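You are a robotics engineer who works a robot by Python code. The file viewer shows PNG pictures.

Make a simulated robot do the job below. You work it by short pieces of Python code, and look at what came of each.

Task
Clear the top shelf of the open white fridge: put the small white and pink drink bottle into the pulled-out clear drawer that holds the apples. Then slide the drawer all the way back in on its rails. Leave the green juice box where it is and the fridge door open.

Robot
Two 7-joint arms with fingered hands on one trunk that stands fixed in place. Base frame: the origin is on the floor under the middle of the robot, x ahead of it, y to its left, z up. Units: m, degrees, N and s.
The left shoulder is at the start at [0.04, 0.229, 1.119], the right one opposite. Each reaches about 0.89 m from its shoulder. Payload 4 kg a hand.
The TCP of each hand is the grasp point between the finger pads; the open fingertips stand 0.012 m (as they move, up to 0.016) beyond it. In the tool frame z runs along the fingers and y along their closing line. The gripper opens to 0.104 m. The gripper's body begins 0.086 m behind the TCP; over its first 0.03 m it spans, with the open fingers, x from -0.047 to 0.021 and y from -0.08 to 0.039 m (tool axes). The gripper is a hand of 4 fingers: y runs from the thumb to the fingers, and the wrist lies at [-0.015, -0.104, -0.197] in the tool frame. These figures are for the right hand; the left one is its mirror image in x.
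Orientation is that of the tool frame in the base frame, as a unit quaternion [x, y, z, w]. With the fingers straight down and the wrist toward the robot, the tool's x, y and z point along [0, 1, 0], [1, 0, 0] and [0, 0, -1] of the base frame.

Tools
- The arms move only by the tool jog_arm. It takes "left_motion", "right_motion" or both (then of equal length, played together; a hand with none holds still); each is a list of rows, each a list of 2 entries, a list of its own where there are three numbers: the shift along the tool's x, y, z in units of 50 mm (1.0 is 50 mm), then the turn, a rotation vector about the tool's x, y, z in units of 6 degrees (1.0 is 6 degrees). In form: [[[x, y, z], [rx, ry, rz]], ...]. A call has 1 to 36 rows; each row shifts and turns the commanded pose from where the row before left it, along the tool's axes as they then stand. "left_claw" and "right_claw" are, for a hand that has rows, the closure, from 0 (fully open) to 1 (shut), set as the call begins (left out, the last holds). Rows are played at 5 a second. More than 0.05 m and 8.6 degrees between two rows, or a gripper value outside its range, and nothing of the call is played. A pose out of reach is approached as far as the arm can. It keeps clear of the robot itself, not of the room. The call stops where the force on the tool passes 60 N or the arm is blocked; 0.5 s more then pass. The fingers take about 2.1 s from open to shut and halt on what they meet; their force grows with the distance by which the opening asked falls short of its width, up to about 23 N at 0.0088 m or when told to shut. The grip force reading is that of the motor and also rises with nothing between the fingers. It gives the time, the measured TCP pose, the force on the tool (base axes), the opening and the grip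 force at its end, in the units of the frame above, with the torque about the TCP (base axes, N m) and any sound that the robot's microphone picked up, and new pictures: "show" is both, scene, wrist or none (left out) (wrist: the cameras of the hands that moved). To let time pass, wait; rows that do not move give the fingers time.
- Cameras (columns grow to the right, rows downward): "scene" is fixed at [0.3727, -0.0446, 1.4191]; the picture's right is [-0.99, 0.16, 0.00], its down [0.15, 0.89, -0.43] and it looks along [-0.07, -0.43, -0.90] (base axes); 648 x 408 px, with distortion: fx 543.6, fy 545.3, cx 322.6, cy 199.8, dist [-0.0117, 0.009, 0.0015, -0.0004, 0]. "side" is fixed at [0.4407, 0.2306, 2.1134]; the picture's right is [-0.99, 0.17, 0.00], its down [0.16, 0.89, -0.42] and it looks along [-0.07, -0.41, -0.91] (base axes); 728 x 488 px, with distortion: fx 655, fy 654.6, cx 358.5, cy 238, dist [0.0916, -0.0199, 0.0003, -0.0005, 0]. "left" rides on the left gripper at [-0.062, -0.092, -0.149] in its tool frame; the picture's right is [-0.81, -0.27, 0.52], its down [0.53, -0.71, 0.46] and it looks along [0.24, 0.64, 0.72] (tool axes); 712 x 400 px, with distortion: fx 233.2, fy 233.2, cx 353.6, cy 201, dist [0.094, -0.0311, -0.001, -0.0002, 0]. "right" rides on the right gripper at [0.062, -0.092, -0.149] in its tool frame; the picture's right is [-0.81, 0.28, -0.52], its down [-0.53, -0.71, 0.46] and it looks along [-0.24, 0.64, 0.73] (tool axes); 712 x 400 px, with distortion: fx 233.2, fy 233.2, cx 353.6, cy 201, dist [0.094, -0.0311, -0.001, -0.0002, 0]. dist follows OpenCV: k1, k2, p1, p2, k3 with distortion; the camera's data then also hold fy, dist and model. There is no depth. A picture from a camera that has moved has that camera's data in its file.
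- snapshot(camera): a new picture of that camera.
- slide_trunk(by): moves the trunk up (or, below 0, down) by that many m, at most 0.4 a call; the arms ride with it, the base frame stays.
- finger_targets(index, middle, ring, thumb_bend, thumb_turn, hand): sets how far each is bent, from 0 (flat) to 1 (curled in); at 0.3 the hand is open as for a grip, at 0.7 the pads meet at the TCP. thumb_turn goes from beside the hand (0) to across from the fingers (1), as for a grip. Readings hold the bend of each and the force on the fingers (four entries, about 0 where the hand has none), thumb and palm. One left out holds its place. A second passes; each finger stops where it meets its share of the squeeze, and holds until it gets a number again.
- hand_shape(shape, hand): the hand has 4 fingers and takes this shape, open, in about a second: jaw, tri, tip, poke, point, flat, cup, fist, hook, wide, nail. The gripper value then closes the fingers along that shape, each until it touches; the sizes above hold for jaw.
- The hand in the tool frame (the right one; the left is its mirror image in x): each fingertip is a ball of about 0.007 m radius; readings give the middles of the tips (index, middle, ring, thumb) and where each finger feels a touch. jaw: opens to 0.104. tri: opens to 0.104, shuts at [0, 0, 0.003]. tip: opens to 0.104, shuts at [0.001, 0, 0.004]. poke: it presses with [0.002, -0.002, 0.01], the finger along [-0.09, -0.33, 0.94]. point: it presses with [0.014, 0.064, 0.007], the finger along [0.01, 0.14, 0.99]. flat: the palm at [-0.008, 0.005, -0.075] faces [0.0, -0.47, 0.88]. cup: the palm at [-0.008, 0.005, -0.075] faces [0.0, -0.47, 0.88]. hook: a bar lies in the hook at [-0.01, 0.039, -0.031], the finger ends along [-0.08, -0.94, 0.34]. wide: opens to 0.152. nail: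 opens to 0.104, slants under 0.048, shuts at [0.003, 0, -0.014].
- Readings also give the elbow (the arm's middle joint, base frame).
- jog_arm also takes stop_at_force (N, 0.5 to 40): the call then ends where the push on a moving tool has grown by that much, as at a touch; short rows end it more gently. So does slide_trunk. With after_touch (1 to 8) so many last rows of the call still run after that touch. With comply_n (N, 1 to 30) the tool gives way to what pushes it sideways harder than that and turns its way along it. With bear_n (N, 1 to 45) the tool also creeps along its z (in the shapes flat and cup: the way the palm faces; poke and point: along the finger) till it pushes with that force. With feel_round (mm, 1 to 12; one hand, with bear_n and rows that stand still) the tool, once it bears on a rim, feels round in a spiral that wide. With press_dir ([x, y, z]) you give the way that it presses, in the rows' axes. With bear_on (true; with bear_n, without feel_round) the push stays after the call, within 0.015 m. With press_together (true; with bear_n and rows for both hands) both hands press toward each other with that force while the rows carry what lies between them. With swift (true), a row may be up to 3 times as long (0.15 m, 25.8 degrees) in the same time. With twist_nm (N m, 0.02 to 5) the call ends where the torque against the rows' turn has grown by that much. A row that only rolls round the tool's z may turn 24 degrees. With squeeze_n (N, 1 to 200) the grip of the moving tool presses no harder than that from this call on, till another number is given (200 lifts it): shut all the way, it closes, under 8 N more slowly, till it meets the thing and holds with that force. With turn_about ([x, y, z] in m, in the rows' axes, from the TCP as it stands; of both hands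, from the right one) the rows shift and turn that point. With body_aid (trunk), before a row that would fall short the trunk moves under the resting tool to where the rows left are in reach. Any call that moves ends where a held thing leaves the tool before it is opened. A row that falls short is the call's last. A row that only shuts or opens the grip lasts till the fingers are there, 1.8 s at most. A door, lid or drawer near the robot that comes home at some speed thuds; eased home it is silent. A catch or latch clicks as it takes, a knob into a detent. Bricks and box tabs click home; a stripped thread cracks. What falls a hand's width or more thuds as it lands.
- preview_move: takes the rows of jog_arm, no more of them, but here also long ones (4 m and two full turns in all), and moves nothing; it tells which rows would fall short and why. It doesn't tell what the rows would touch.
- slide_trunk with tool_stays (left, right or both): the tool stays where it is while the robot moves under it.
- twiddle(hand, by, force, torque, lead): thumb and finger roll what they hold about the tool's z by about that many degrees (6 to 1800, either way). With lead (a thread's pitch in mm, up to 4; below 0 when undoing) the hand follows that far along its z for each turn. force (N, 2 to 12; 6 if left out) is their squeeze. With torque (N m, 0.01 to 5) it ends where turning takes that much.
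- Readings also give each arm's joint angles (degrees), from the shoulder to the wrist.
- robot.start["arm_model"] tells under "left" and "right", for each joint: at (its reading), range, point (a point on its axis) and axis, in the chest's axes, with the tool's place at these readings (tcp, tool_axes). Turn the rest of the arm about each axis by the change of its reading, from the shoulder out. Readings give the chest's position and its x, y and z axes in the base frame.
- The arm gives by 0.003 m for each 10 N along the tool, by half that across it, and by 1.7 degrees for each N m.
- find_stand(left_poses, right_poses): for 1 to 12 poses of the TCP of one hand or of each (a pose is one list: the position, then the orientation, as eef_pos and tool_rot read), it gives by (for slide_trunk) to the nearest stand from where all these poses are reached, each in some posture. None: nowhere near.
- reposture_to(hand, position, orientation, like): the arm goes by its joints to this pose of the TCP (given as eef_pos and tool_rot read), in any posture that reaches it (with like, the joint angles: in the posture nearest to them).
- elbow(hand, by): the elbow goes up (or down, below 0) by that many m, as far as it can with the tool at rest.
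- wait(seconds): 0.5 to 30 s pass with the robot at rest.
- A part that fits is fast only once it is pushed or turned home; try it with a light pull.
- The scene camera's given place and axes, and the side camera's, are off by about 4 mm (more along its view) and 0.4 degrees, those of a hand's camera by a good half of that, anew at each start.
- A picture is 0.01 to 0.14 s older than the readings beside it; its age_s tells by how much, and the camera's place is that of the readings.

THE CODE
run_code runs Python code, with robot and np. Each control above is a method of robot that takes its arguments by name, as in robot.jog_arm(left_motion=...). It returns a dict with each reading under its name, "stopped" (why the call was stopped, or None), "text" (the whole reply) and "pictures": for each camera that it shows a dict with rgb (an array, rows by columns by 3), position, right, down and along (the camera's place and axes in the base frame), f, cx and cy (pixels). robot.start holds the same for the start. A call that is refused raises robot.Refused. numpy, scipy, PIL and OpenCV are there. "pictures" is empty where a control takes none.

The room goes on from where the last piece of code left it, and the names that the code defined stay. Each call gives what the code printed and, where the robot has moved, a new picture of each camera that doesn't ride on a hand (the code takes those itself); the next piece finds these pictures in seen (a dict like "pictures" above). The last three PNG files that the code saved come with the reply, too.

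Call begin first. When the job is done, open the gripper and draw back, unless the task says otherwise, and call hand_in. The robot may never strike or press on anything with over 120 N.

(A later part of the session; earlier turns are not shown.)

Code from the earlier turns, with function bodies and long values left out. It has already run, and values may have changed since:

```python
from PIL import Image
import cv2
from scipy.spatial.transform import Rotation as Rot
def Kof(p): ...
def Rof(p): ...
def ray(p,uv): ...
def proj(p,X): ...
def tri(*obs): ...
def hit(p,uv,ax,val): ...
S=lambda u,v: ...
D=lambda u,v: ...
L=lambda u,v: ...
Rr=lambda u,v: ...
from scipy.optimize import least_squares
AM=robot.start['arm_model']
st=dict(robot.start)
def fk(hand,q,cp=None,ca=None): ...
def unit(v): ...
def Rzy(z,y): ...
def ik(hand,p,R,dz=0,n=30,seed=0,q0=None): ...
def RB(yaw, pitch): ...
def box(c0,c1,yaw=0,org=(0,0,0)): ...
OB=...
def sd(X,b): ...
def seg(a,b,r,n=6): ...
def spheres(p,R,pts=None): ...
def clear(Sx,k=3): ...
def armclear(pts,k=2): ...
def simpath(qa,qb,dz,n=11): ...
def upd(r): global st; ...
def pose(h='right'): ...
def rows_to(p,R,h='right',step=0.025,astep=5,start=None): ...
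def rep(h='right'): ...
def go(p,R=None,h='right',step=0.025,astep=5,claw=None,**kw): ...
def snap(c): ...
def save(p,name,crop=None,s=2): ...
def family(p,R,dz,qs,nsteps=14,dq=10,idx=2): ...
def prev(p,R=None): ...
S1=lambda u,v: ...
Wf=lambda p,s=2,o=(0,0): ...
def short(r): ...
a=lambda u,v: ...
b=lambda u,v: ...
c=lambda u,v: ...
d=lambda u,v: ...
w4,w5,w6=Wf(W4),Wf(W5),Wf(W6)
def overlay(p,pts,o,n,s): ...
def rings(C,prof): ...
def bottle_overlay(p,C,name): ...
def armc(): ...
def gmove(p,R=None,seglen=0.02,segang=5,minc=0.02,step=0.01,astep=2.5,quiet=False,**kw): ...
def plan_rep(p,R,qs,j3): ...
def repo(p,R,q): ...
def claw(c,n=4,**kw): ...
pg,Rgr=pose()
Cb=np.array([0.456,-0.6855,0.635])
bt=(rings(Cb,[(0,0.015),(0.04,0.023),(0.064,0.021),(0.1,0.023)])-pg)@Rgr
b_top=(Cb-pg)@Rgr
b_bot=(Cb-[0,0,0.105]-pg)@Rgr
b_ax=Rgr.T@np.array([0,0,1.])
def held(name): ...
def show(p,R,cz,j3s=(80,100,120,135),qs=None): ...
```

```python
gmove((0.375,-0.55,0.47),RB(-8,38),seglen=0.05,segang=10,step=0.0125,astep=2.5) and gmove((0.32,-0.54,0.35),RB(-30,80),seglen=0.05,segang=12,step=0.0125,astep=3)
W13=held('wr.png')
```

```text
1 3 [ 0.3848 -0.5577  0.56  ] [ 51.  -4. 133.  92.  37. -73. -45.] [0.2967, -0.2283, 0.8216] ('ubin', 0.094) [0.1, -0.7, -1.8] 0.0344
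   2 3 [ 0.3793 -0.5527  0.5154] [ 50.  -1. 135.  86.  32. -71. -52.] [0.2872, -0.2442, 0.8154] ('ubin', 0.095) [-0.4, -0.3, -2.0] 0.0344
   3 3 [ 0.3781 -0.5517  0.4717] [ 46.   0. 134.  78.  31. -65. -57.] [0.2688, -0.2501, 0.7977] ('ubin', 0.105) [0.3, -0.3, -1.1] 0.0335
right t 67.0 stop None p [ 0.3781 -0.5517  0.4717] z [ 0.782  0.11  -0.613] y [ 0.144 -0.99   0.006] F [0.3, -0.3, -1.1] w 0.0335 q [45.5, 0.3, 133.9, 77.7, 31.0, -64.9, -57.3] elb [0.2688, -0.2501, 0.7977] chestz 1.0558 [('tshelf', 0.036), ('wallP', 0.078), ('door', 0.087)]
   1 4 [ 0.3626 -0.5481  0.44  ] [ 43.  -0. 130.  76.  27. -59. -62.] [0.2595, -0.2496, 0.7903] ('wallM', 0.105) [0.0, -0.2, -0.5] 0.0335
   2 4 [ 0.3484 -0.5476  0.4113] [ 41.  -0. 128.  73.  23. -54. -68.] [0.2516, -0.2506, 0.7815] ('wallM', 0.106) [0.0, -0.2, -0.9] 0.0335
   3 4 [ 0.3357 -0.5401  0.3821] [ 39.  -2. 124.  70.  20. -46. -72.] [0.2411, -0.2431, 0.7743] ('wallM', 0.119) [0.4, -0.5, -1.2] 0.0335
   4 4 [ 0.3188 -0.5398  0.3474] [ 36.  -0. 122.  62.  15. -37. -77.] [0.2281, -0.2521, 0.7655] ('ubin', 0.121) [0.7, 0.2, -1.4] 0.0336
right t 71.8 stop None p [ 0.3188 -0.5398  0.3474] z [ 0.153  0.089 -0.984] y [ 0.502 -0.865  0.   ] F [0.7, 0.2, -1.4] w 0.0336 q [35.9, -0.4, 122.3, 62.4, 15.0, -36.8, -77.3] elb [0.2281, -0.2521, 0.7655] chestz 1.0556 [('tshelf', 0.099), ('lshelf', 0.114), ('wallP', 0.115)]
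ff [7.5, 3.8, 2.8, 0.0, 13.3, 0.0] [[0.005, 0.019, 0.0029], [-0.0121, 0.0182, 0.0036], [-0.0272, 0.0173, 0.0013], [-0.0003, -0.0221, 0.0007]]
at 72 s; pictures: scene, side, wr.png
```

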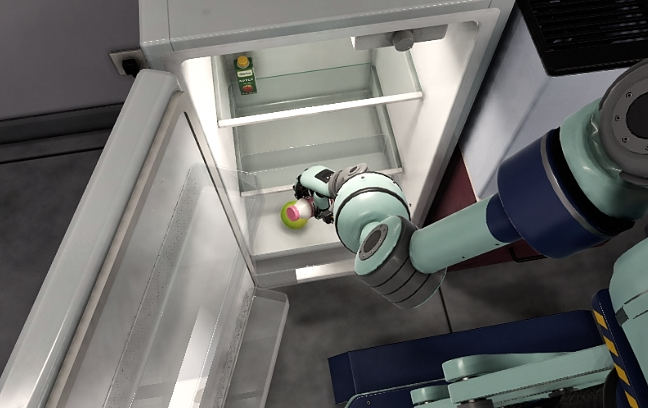

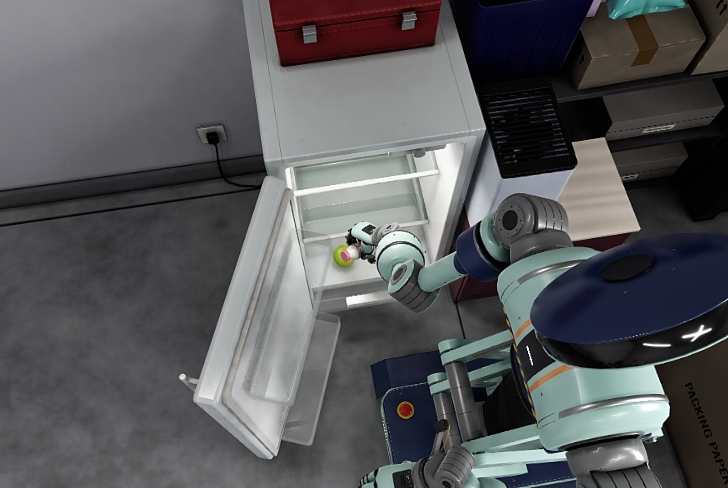

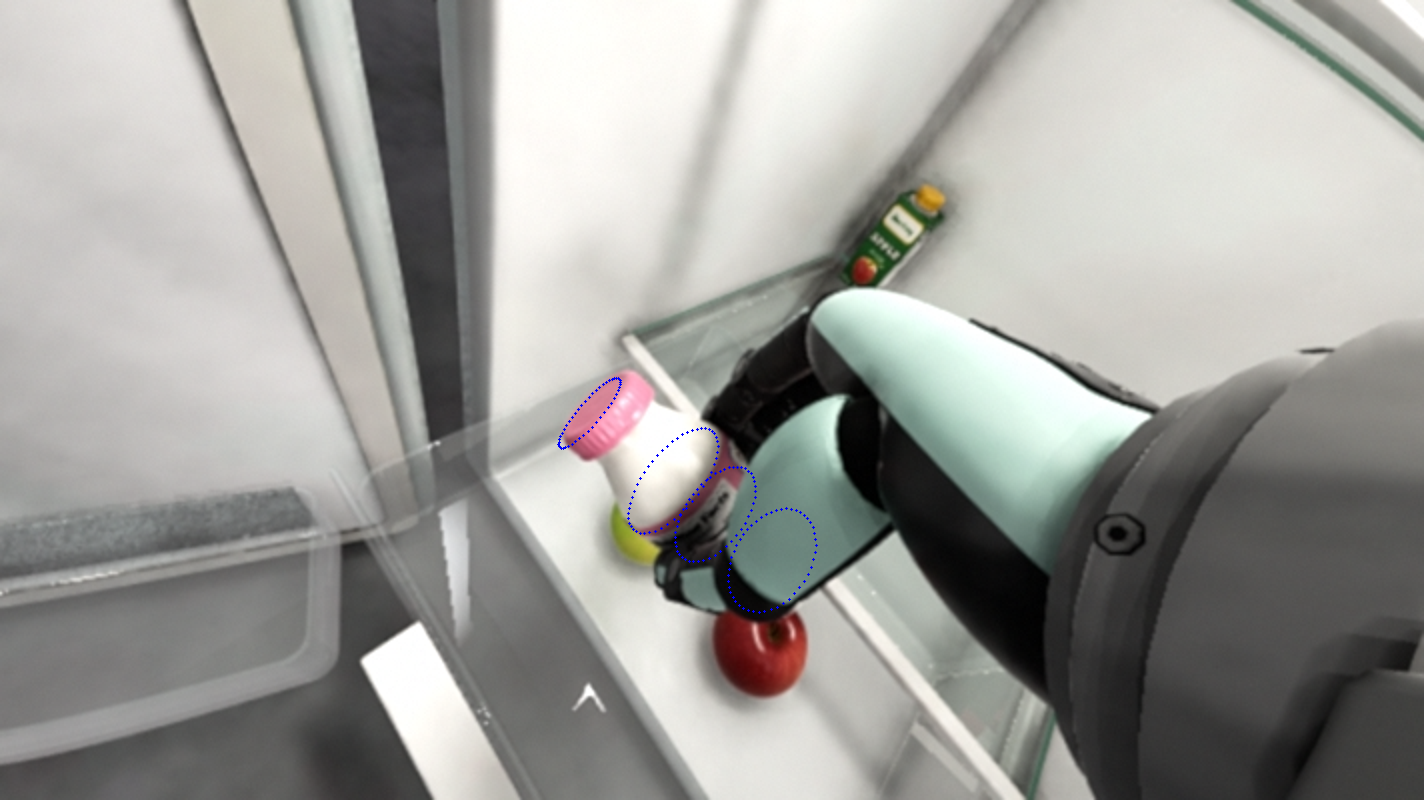

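```python
gmove((0.29,-0.535,0.345),RB(-60,104),seglen=0.05,segang=12,step=0.0125,astep=3)
W14=held('wr0.png')
r=upd(robot.slide_trunk(by=-0.095,stop_at_force=6));rep();short(r)
W15=held('wr.png')
print('bottle axis',pose()[1]@b_ax)
```

```text
1 4 [ 0.3123 -0.5399  0.3466] [ 35.  -2. 119.  64.  15. -37. -83.] [0.2235, -0.2407, 0.7637] ('ubin', 0.124) [-0.2, -0.5, -1.2] 0.0336
   2 4 [ 0.3049 -0.5369  0.348 ] [ 37.  -2. 123.  66.  16. -38. -98.] [0.2348, -0.2398, 0.7697] ('ubin', 0.124) [0.6, -1.1, -2.6] 0.0336
   3 4 [ 0.297  -0.5367  0.3438] [  38.   -2.  126.   66.   17.  -38. -112.] [0.2402, -0.2439, 0.7742] ('ubin', 0.123) [0.1, 0.3, -1.5] 0.0335
   4 4 [ 0.2894 -0.5349  0.3455] [  39.   -2.  128.   67.   18.  -39. -122.] [0.2461, -0.2364, 0.7767] ('ubin', 0.123) [-0.5, -0.2, -1.0] 0.0335
right t 76.7 stop None p [ 0.2894 -0.5349  0.3455] z [-0.127 -0.206 -0.97 ] y [ 0.862 -0.507 -0.006] F [-0.5, -0.2, -1.0] w 0.0335 q [38.8, -2.4, 127.5, 67.4, 17.5, -38.7, -122.3] elb [0.2461, -0.2364, 0.7767] chestz 1.055 [('door', 0.11), ('tshelf', 0.117), ('wallP', 0.119)]
ff [7.9, 3.9, 2.8, 0.0, 13.9, 0.0] [[0.0063, 0.019, 0.0027], [-0.0091, 0.018, 0.0025], [-0.0265, 0.0167, 0.0021], [0.0004, -0.0219, 0.0007]]
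right t 83.2 stop None p [ 0.2888 -0.5353  0.2505] z [-0.127 -0.206 -0.97 ] y [ 0.862 -0.507 -0.006] F [0.5, -0.7, -0.4] w 0.0335 q [38.7, -1.9, 127.7, 66.2, 17.8, -38.1, -122.8] elb [0.2407, -0.2416, 0.6811] chestz 0.9621 [('drF', 0.049), ('lshelf', 0.06), ('door', 0.111)]
ff [7.9, 3.8, 2.7, 0.1, 13.7, 0.0] [[0.0059, 0.019, 0.0025], [-0.0097, 0.0184, 0.0032], [-0.0265, 0.017, 0.0011], [0.0013, -0.0218, 0.0008]]
bottle axis [ 0.5072  0.8618 -0.0043]
at 83 s; pictures: scene, side, wr0.png, wr.png
```

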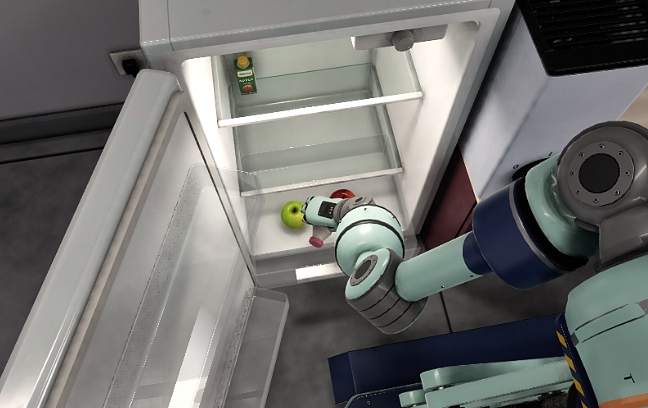

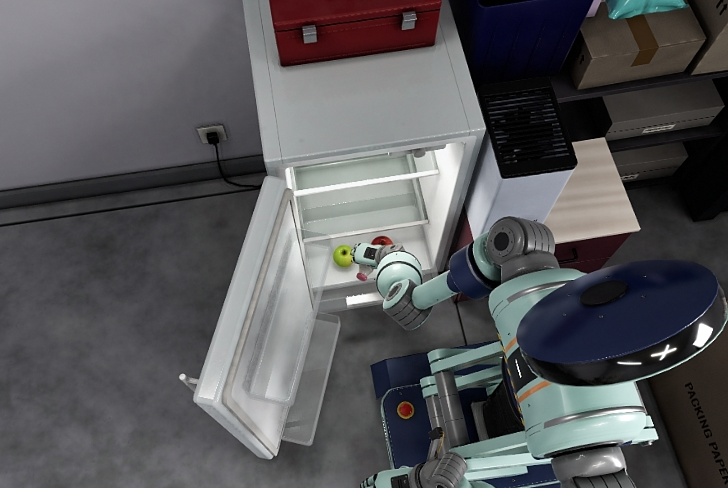

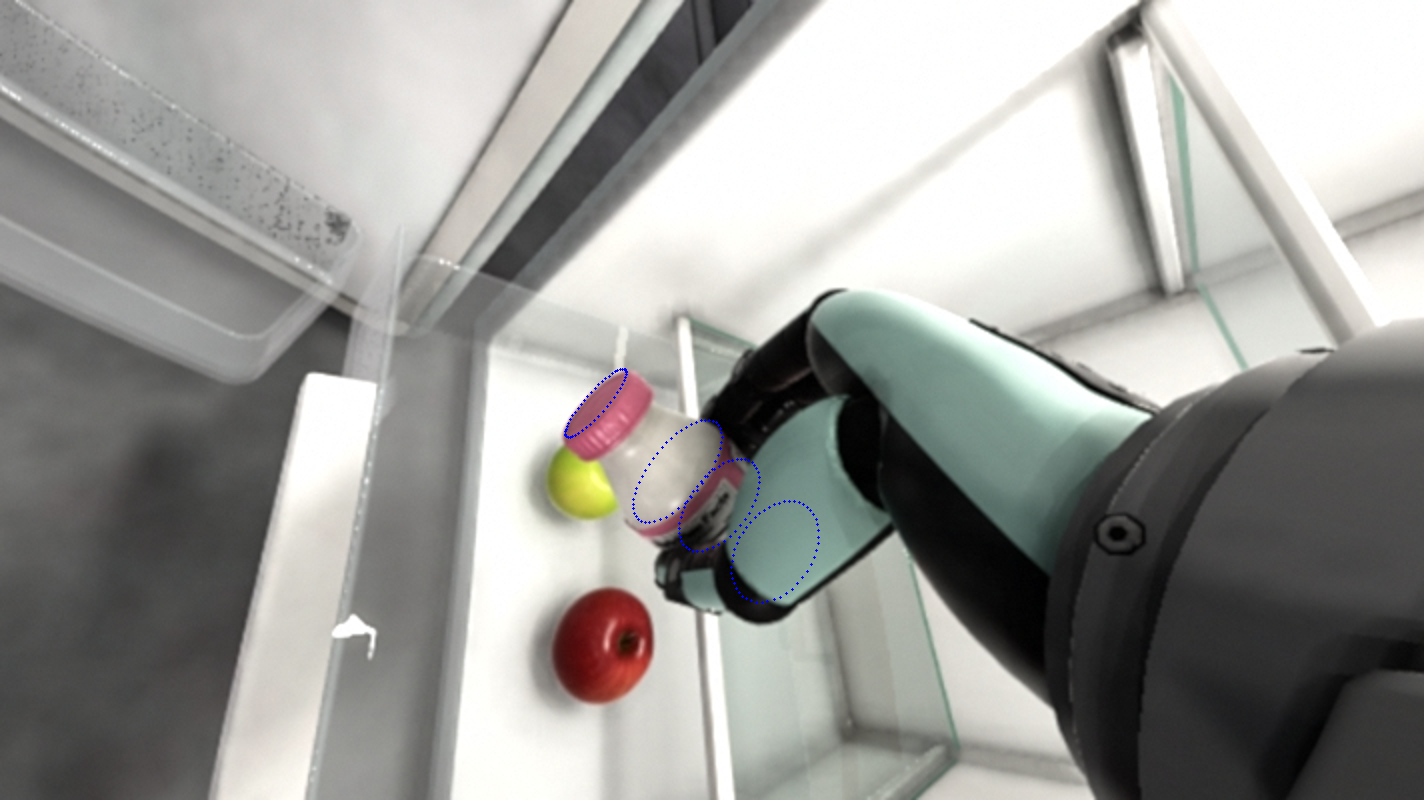

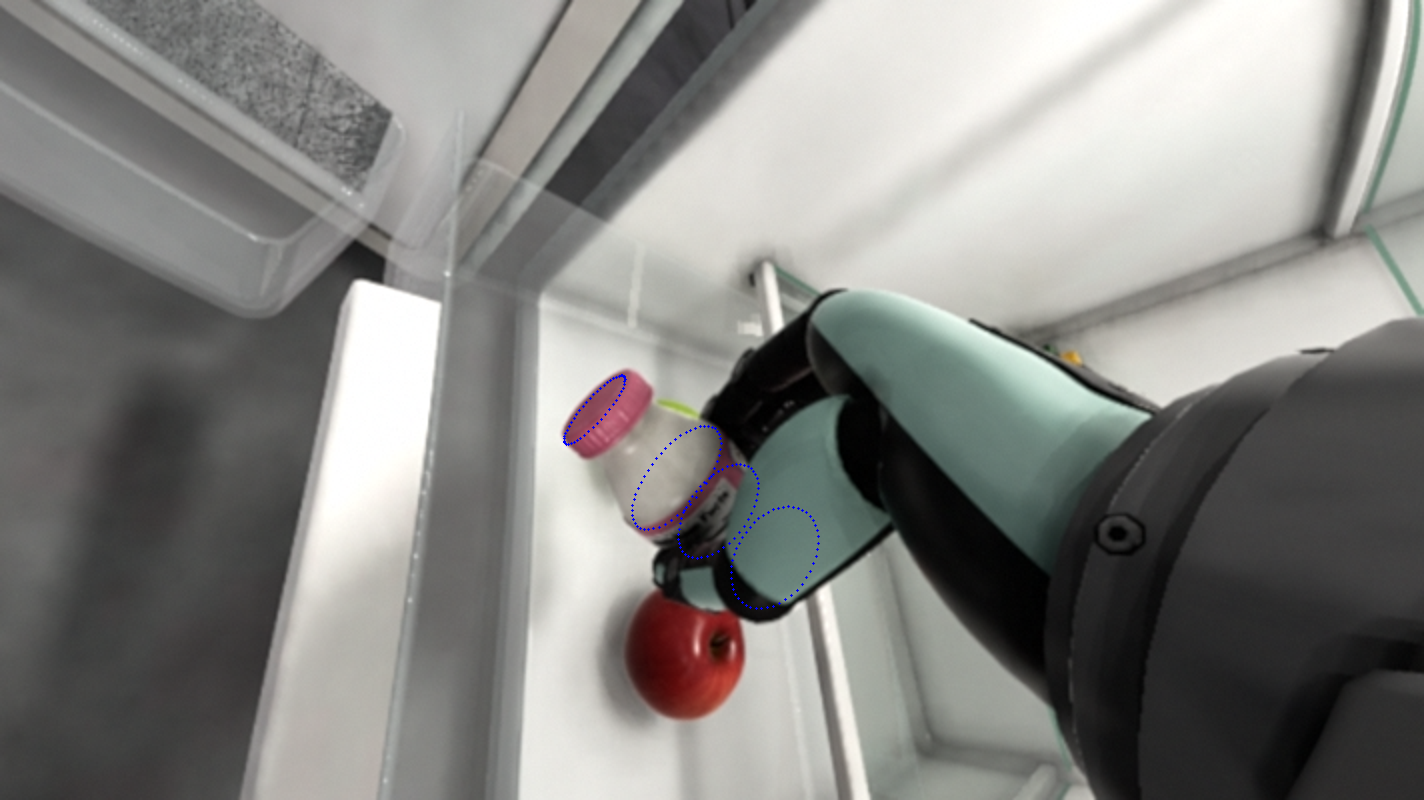

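```python
w13,w14,w15=Wf(W13),Wf(W14),Wf(W15)
for n,o in dict(h_in=[w13(418,622),w14(377,383),w15(440,303)],h_out=[w13(361,660),w14(305,374),w15(355,280)],
  plateTop=[w13(333,472),w14(402,226),w15(462,112)],red=[w13(760,650),w14(603,646),w15(685,653),S1(815,868)],redstem=[w13(776,632),w14(629,642),w15(718,645),S1(815,845)],
  green=[w14(583,482),S1(574,925),w4(803,698)],lsL=[w13(627,338),w14(683,320),w15(764,264)],floorFL=[w13(492,476),w14(489,345),w15(541,294)],cornerin=[w13(362,487),w14(418,255),w15(478,160)],
  ).items(): print(n,*tri(*o))
for w,uvs in [(w14,[(377,420),(350,600),(315,770)]),(w15,[(448,275),(410,600),(385,780)])]:
    for uv in uvs: print(hit(*w(*uv),2,0.205))
for p,uv,rad in [(w15,(685,653),59),(w14,(603,646),50)]:
    o,d1=ray(*p(*uv));o,d2=ray(*p(uv[0]+rad,uv[1]));print(np.linalg.norm(np.cross(d1,d2))*np.linalg.norm(o-np.array([0.223,-0.625,0.135])))
```

```text
h_in [ 0.3709 -0.4526  0.1967] [0.0006, 0.0012, 0.0007]
h_out [ 0.3709 -0.4266  0.1939] [0.0011, 0.0022, 0.0013]
plateTop [ 0.4689 -0.4538  0.2003] [0.0011, 0.0015, 0.0008]
red [ 0.2169 -0.6356  0.1189] [0.0032, 0.0011, 0.001, 0.0048]
redstem [ 0.2199 -0.6407  0.1444] [0.0006, 0.0011, 0.0003, 0.0006]
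green [ 0.3511 -0.6342  0.0925] [0.0031, 0.0053, 0.0034]
lsL [ 0.4758 -0.6622  0.211 ] [0.0012, 0.0018, 0.002]
floorFL [ 0.4683 -0.5446  0.0884] [0.002, 0.0025, 0.002]
cornerin [ 0.4575 -0.4634  0.1918] [0.001, 0.0003, 0.0011]
[ 0.347  -0.4532  0.205 ]
[ 0.2654 -0.4547  0.205 ]
[ 0.2062 -0.4532  0.205 ]
[ 0.3798 -0.4525  0.205 ]
[ 0.2628 -0.4526  0.205 ]
[ 0.2193 -0.4526  0.205 ]
0.036124314526858894
0.036865971328651805
at 83 s; pictures: none, as the robot has not moved
```

```python
OB['drF']=box((0.07,-0.465,0.085),(0.47,-0.45,0.202));OB['handle']=box((0.165,-0.455,0.185),(0.375,-0.425,0.2))
OB['lshelf']=box((0.06,-1.1,0.203),(0.48,-0.655,0.225))
Rp=RB(-70,103.7)
print(clear(spheres(np.array([0.277,-0.541,0.114]),Rp)))
gmove((0.277,-0.541,0.245),Rp,seglen=0.05,segang=12,step=0.008,astep=3)
r=upd(robot.slide_trunk(by=-0.09,stop_at_force=3));rep();short(r)
W16=held('wr.png');print('bottle axis',pose()[1]@b_ax)
r=upd(robot.wait(seconds=0.6));print(st.get('right_mean force'))
```

```text
[('drF', 0.016), ('handle', 0.019), ('lshelf', 0.077)]
   1 1 [ 0.2769 -0.5405  0.2459] [  34.   -0.  125.   65.   18.  -47. -127.] [0.2229, -0.252, 0.6662] ('wallM', 0.098) [0.6, -0.6, -1.8] 0.0334
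right t 84.4 stop None p [ 0.2769 -0.5405  0.2459] z [-0.077 -0.229 -0.97 ] y [ 0.942 -0.335  0.005] F [0.6, -0.6, -1.8] w 0.0334 q [34.3, -0.5, 124.8, 65.0, 17.7, -46.8, -126.7] elb [0.2229, -0.252, 0.6662] chestz 0.9603 [('drF', 0.059), ('lshelf', 0.066), ('handle', 0.068)]
right t 86.8 stop None p [ 0.2768 -0.5403  0.2184] z [-0.077 -0.229 -0.97 ] y [ 0.94  -0.34   0.005] F [-0.5, 0.0, -1.1] w 0.0339 q [34.4, -0.2, 125.4, 64.6, 17.6, -46.7, -127.3] elb [0.2179, -0.2545, 0.6401] chestz 0.9327 [('drF', 0.046), ('handle', 0.056), ('lshelf', 0.061)]
  >> left hand out of reach, approached as far as the arm can: row 1 (row 1: the arm would meet the robot's body; short by 0.062 m and 0.0 degrees)
ff [8.0, 4.7, 2.6, 0.0, 14.5, 0.0] [[0.0061, 0.0193, 0.0032], [-0.0114, 0.0181, 0.0021], [-0.0273, 0.0164, 0.0006], [-0.0005, -0.0221, 0.0005]]
bottle axis [ 0.3408  0.9401 -0.0039]
[0.03, 0.33, -0.9]
at 87 s; pictures: scene, side, wr.png
```

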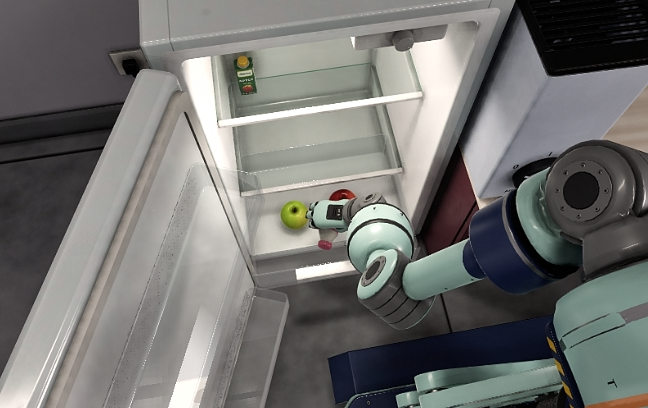

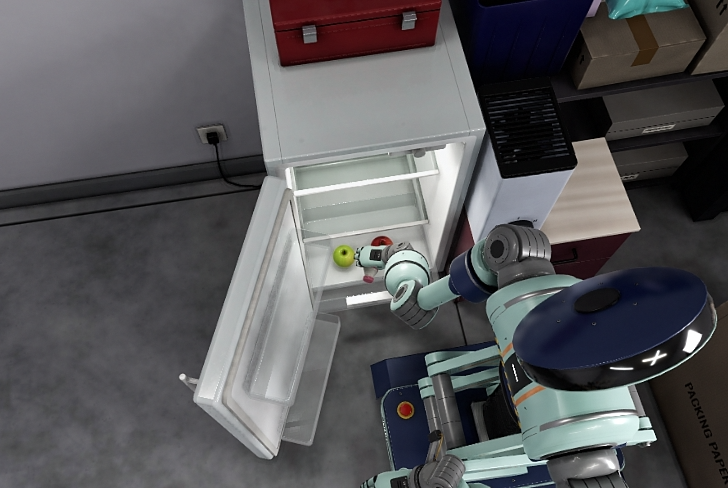

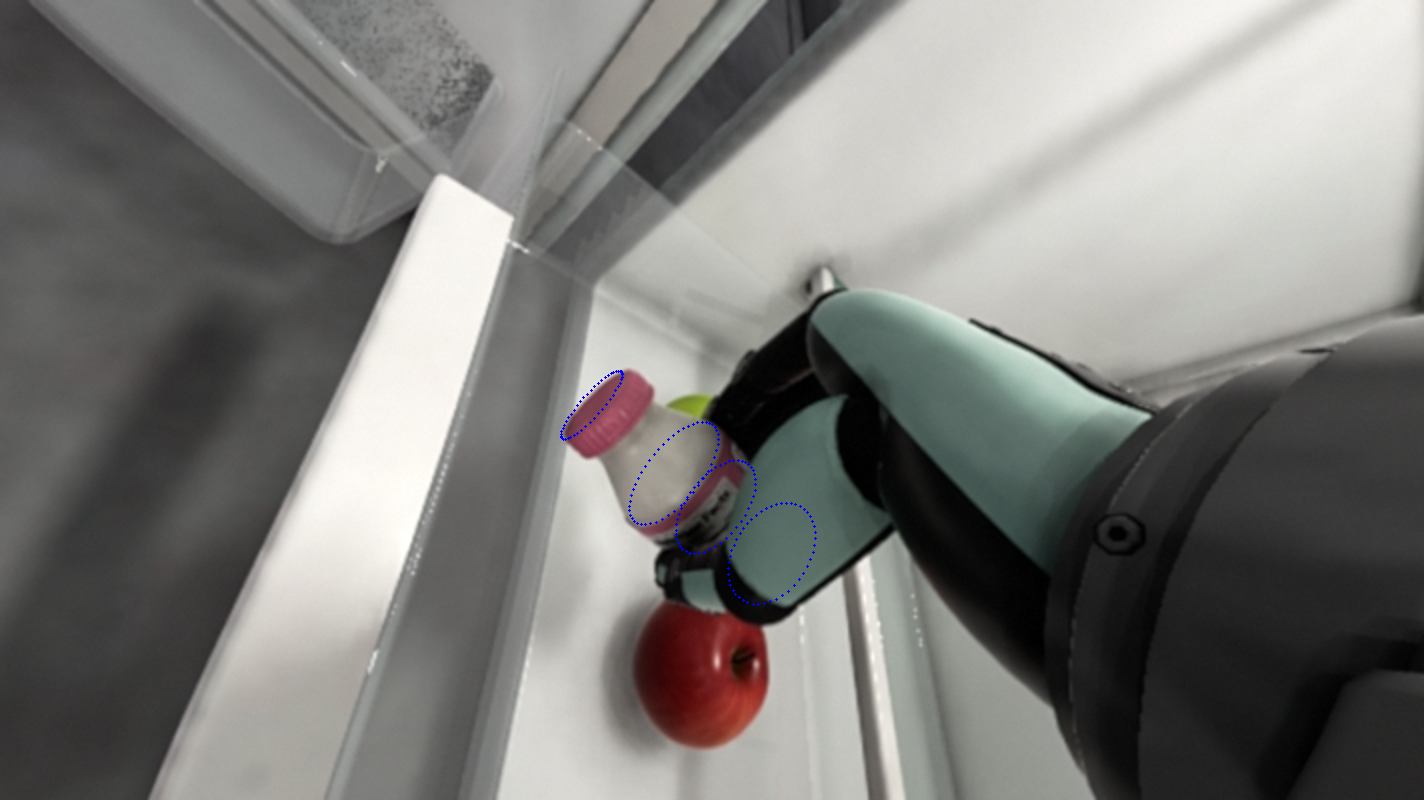

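```python
rep('left')
short(go(pose('left')[0]+[0.05,0.05,0.14],h='left',step=0.015))
r=upd(robot.slide_trunk(by=-0.065,stop_at_force=3));rep();short(r);rep('left')
W16=held('wr.png');print('bottle axis',pose()[1]@b_ax)
r=upd(robot.wait(seconds=0.6));print(st.get('right_mean force'))
```

```text
left t 87.4 stop None p [0.3571 0.1222 0.5416] z [-0.004 -0.001 -1.   ] y [ 1.     0.001 -0.004] F [-0.7, -0.1, -0.4] w 0.1036 q [3.7, 30.0, -43.5, 138.3, -4.8, -94.4, 50.7] elb [0.0828, 0.3817, 0.6253] chestz 0.9327 
left t 90.1 stop None p [0.4073 0.1705 0.6826] z [-0.004 -0.001 -1.   ] y [ 1.     0.001 -0.004] F [-0.6, -1.2, -0.1] w 0.1036 q [23.3, 28.6, -26.5, 144.7, 19.9, -116.5, 43.8] elb [0.1867, 0.38, 0.6595] chestz 0.9306 
  >> left joints allow a turn about the tool's z of: [250.0, 0.0]
right t 94.6 stop None p [ 0.2753 -0.5413  0.152 ] z [-0.077 -0.229 -0.97 ] y [ 0.94  -0.342  0.006] F [-0.5, -1.0, -0.5] w 0.0331 q [34.3, -0.1, 125.3, 64.2, 17.7, -46.4, -127.3] elb [0.2183, -0.2555, 0.5733] chestz 0.8664 [('drF', 0.038), ('handle', 0.048), ('lshelf', 0.062)]
left t 94.6 stop None p [0.4069 0.1707 0.6169] z [-0.004 -0.001 -1.   ] y [ 1.     0.001 -0.004] F [-0.1, 1.0, -1.1] w 0.1036 q [23.0, 28.9, -26.7, 144.5, 19.8, -115.9, 43.9] elb [0.1864, 0.3838, 0.5941] chestz 0.8664 
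ff [8.2, 3.3, 2.8, 0.1, 13.8, 0.0] [[0.006, 0.019, 0.0037], [-0.0112, 0.0179, 0.0032], [-0.0275, 0.0176, 0.0026], [-0.001, -0.023, 0.0013]]
bottle axis [ 0.3424  0.9396 -0.0041]
[0.18, 0.21, -1.38]
at 95 s; pictures: scene, side, wr.png
```

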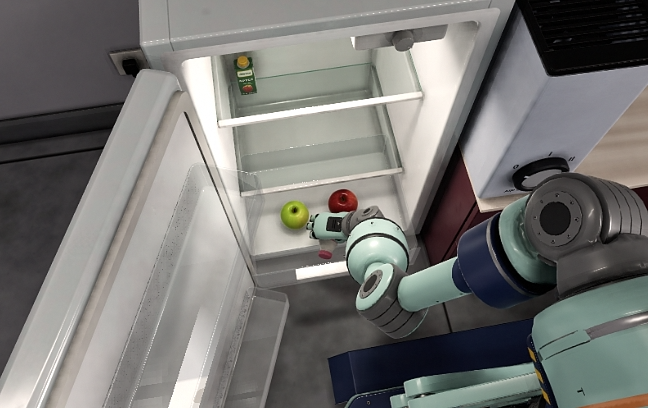

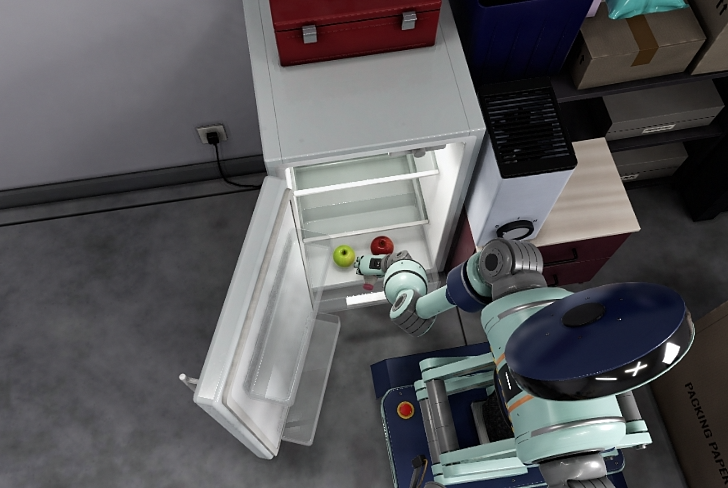

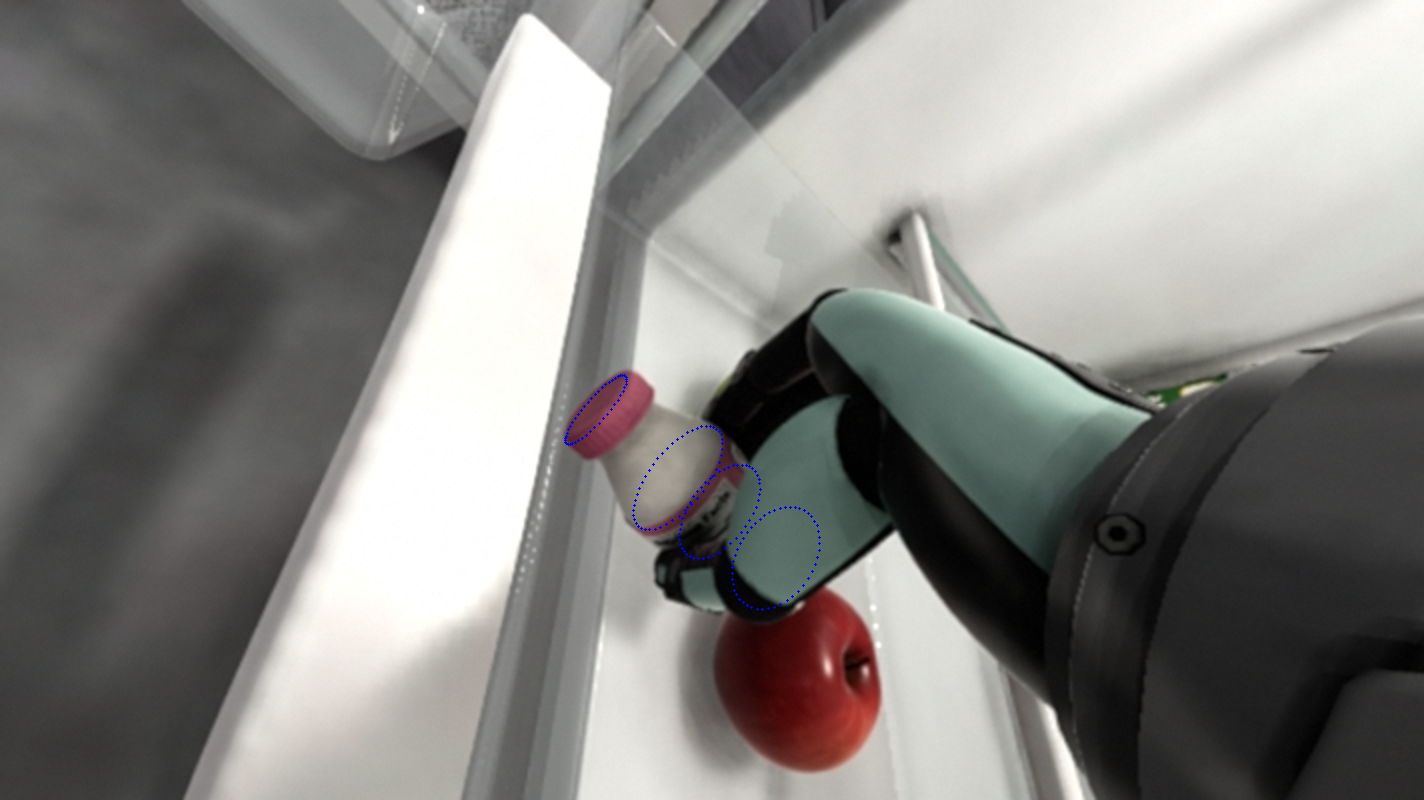

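```python
r=go((0.276,-0.543,0.13),None,step=0.003,stop_at_force=2);short(r)
if not r['stopped']:
    r=go((0.276,-0.543,0.102),None,step=0.0015,stop_at_force=2);short(r)
r=upd(robot.wait(seconds=0.6));print(st.get('right_mean force'),st['right_torque']);rep()
W17=held('wr.png')
```

```text
right t 97.3 stop None p [ 0.2771 -0.5426  0.1286] z [-0.077 -0.229 -0.97 ] y [ 0.94  -0.34   0.005] F [0.7, 0.8, -1.2] w 0.0331 q [30.9, 2.2, 124.6, 55.5, 21.0, -41.8, -129.7] elb [0.2052, -0.2672, 0.5668] chestz 0.8664 [('drF', 0.025), ('handle', 0.033), ('lshelf', 0.07)]
  >> right joints allow a turn about the tool's z of: [40.0, -70.0]
right t 101.4 stop stopped in row 18 (right hand): the force on the tool changed by as much as was asked; the commanded pose now lies on the row's line, as far along as the tool got p [ 0.2757 -0.5438  0.1058] z [-0.078 -0.231 -0.97 ] y [ 0.94  -0.34   0.006] F [0.4, 0.7, -0.2] w 0.0327 q [28.0, 5.3, 125.4, 46.4, 24.5, -37.5, -134.1] elb [0.1838, -0.2874, 0.5543] chestz 0.8655 [('handle', 0.01), ('drF', 0.013), ('lshelf', 0.078)]
  >> right joints allow a turn about the tool's z of: [40.0, -50.0]
  >> stopped in row 18 (right hand): the force on the tool changed by as much as was asked; the commanded pose now lies on the row's line, as far along as the tool got
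[-0.43, -0.3, 0.02] [-0.06, 0.03, 0.04]
right t 102.0 stop None p [ 0.2758 -0.5436  0.1058] z [-0.078 -0.231 -0.97 ] y [ 0.94  -0.34   0.006] F [0.3, -0.3, -0.5] w 0.0327 q [28.0, 5.3, 125.4, 46.4, 24.4, -37.5, -134.1] elb [0.1847, -0.2855, 0.5581] chestz 0.8655 [('handle', 0.01), ('drF', 0.012), ('lshelf', 0.078)]
ff [7.9, 3.9, 3.3, 0.0, 13.8, 0.1] [[0.0063, 0.0191, 0.0021], [-0.0108, 0.0174, 0.0021], [-0.0265, 0.0172, 0.0014], [-0.0003, -0.0227, 0.0005]]
at 102 s; pictures: scene, side, wr.png
```

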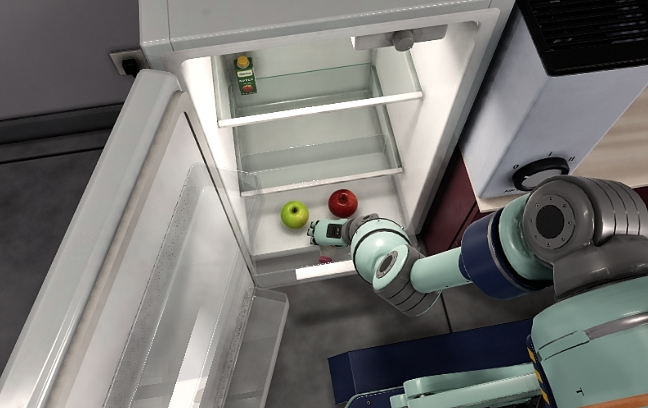

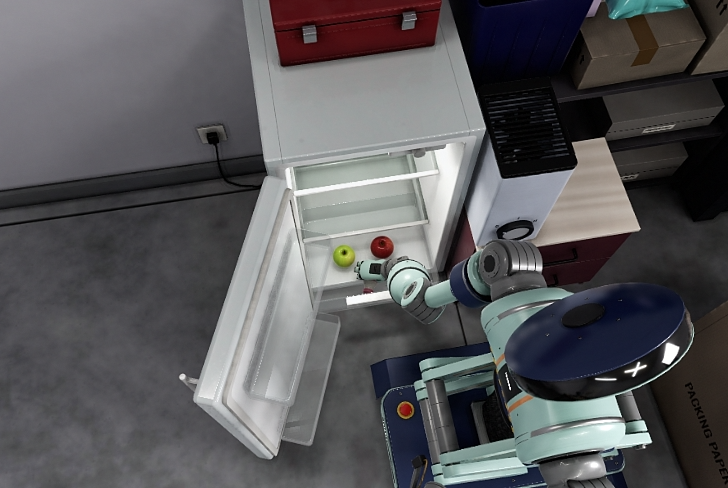

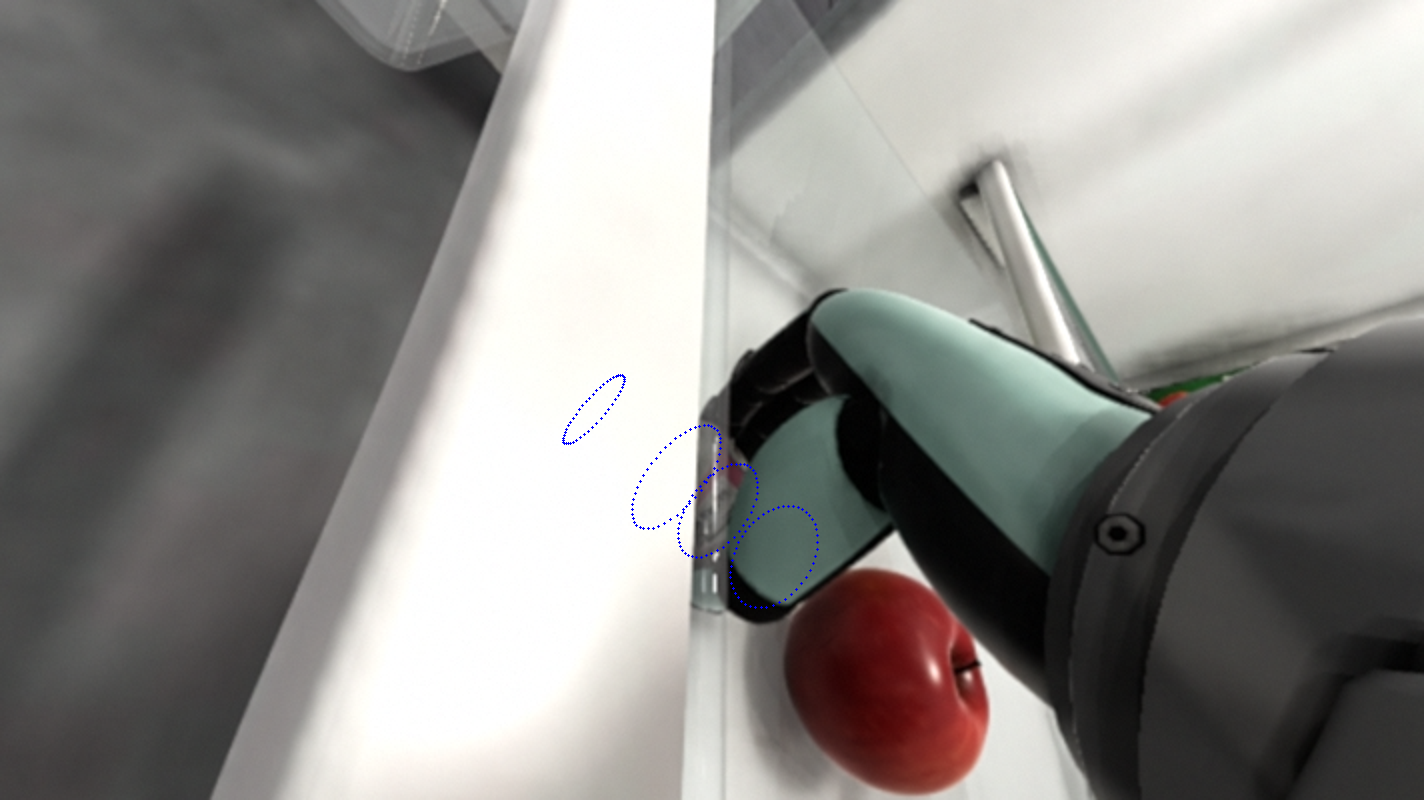

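```python
claw(1.0,n=3,squeeze_n=4)
claw(0.58,n=3)
claw(0.40,n=3)
p0=pose()[0]
r=go(p0+[0,0,0.04],None,step=0.005,stop_at_force=3);short(r);print(st['right_finger forces'])
W18=held('wr.png')
```

```text
right t 103.1 stop None p [ 0.2755 -0.5435  0.1058] z [-0.076 -0.23  -0.97 ] y [ 0.941 -0.339  0.007] F [-0.3, 1.2, -0.1] w 0.0346 q [28.0, 5.3, 125.4, 46.4, 24.4, -37.7, -134.0] elb [0.1843, -0.2859, 0.5609] chestz 0.8655 [('handle', 0.01), ('drF', 0.012), ('lshelf', 0.078)]
  >> right joints allow a turn about the tool's z of: [40.0, -50.0]
grip 4.2 ff [3.1, 1.3, 1.2, 0.0, 4.8, 0.0] tips [[0.0061, 0.0241, 0.0043], [-0.0109, 0.0232, 0.0046], [-0.0275, 0.0227, 0.0001], [-0.0001, -0.0281, 0.0035]] T [-0.04, 0.02, 0.02]
right t 104.6 stop None p [ 0.2752 -0.5437  0.1058] z [-0.079 -0.23  -0.97 ] y [ 0.94  -0.342  0.004] F [-0.1, -0.8, -0.1] w 0.0428 q [28.0, 5.3, 125.4, 46.4, 24.4, -37.7, -133.9] elb [0.1833, -0.2863, 0.5582] chestz 0.8655 [('handle', 0.01), ('drF', 0.013), ('lshelf', 0.078)]
  >> right joints allow a turn about the tool's z of: [40.0, -50.0]
grip 0.1 ff [0.0, 0.0, 0.0, 0.1, 0.1, 0.0] tips [[0.0057, 0.0289, 0.0056], [-0.0105, 0.0291, 0.0044], [-0.0291, 0.0291, -0.0002], [-0.0002, -0.03, 0.0027]] T [-0.02, 0.01, 0.01]
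right t 105.8 stop None p [ 0.2752 -0.5436  0.1058] z [-0.079 -0.23  -0.97 ] y [ 0.94  -0.342  0.004] F [0.3, -0.5, 0.2] w 0.0599 q [28.0, 5.3, 125.4, 46.4, 24.4, -37.7, -133.9] elb [0.1833, -0.2863, 0.5582] chestz 0.8655 [('handle', 0.01), ('drF', 0.012), ('lshelf', 0.078)]
  >> right joints allow a turn about the tool's z of: [40.0, -50.0]
grip 0.1 ff [0.0, 0.0, 0.0, 0.0, 0.0, 0.0] tips [[0.0056, 0.0372, 0.004], [-0.0108, 0.0374, 0.0034], [-0.0282, 0.0392, -0.0001], [0.0008, -0.0388, 0.0022]] T [-0.01, -0.01, 0.01]
right t 108.2 stop None p [ 0.2743 -0.5423  0.1455] z [-0.079 -0.23  -0.97 ] y [ 0.94  -0.34   0.004] F [-0.1, -0.3, -1.0] w 0.0599 q [33.1, 0.0, 123.9, 63.2, 18.5, -45.9, -126.4] elb [0.2142, -0.2537, 0.5687] chestz 0.8655 [('drF', 0.036), ('handle', 0.045), ('lshelf', 0.063)]
  >> right joints allow a turn about the tool's z of: [50.0, -90.0]
[0.1, 0.0, 0.0, 0.0, 0.0, 0.0]
ff [0.1, 0.0, 0.0, 0.0, 0.0, 0.0] [[0.006, 0.0188, 0.0036], [-0.0119, 0.0176, 0.0026], [-0.0278, 0.0174, 0.0012], [0.0002, -0.0217, 0.0005]]
at 108 s; pictures: scene, side, wr.png
```

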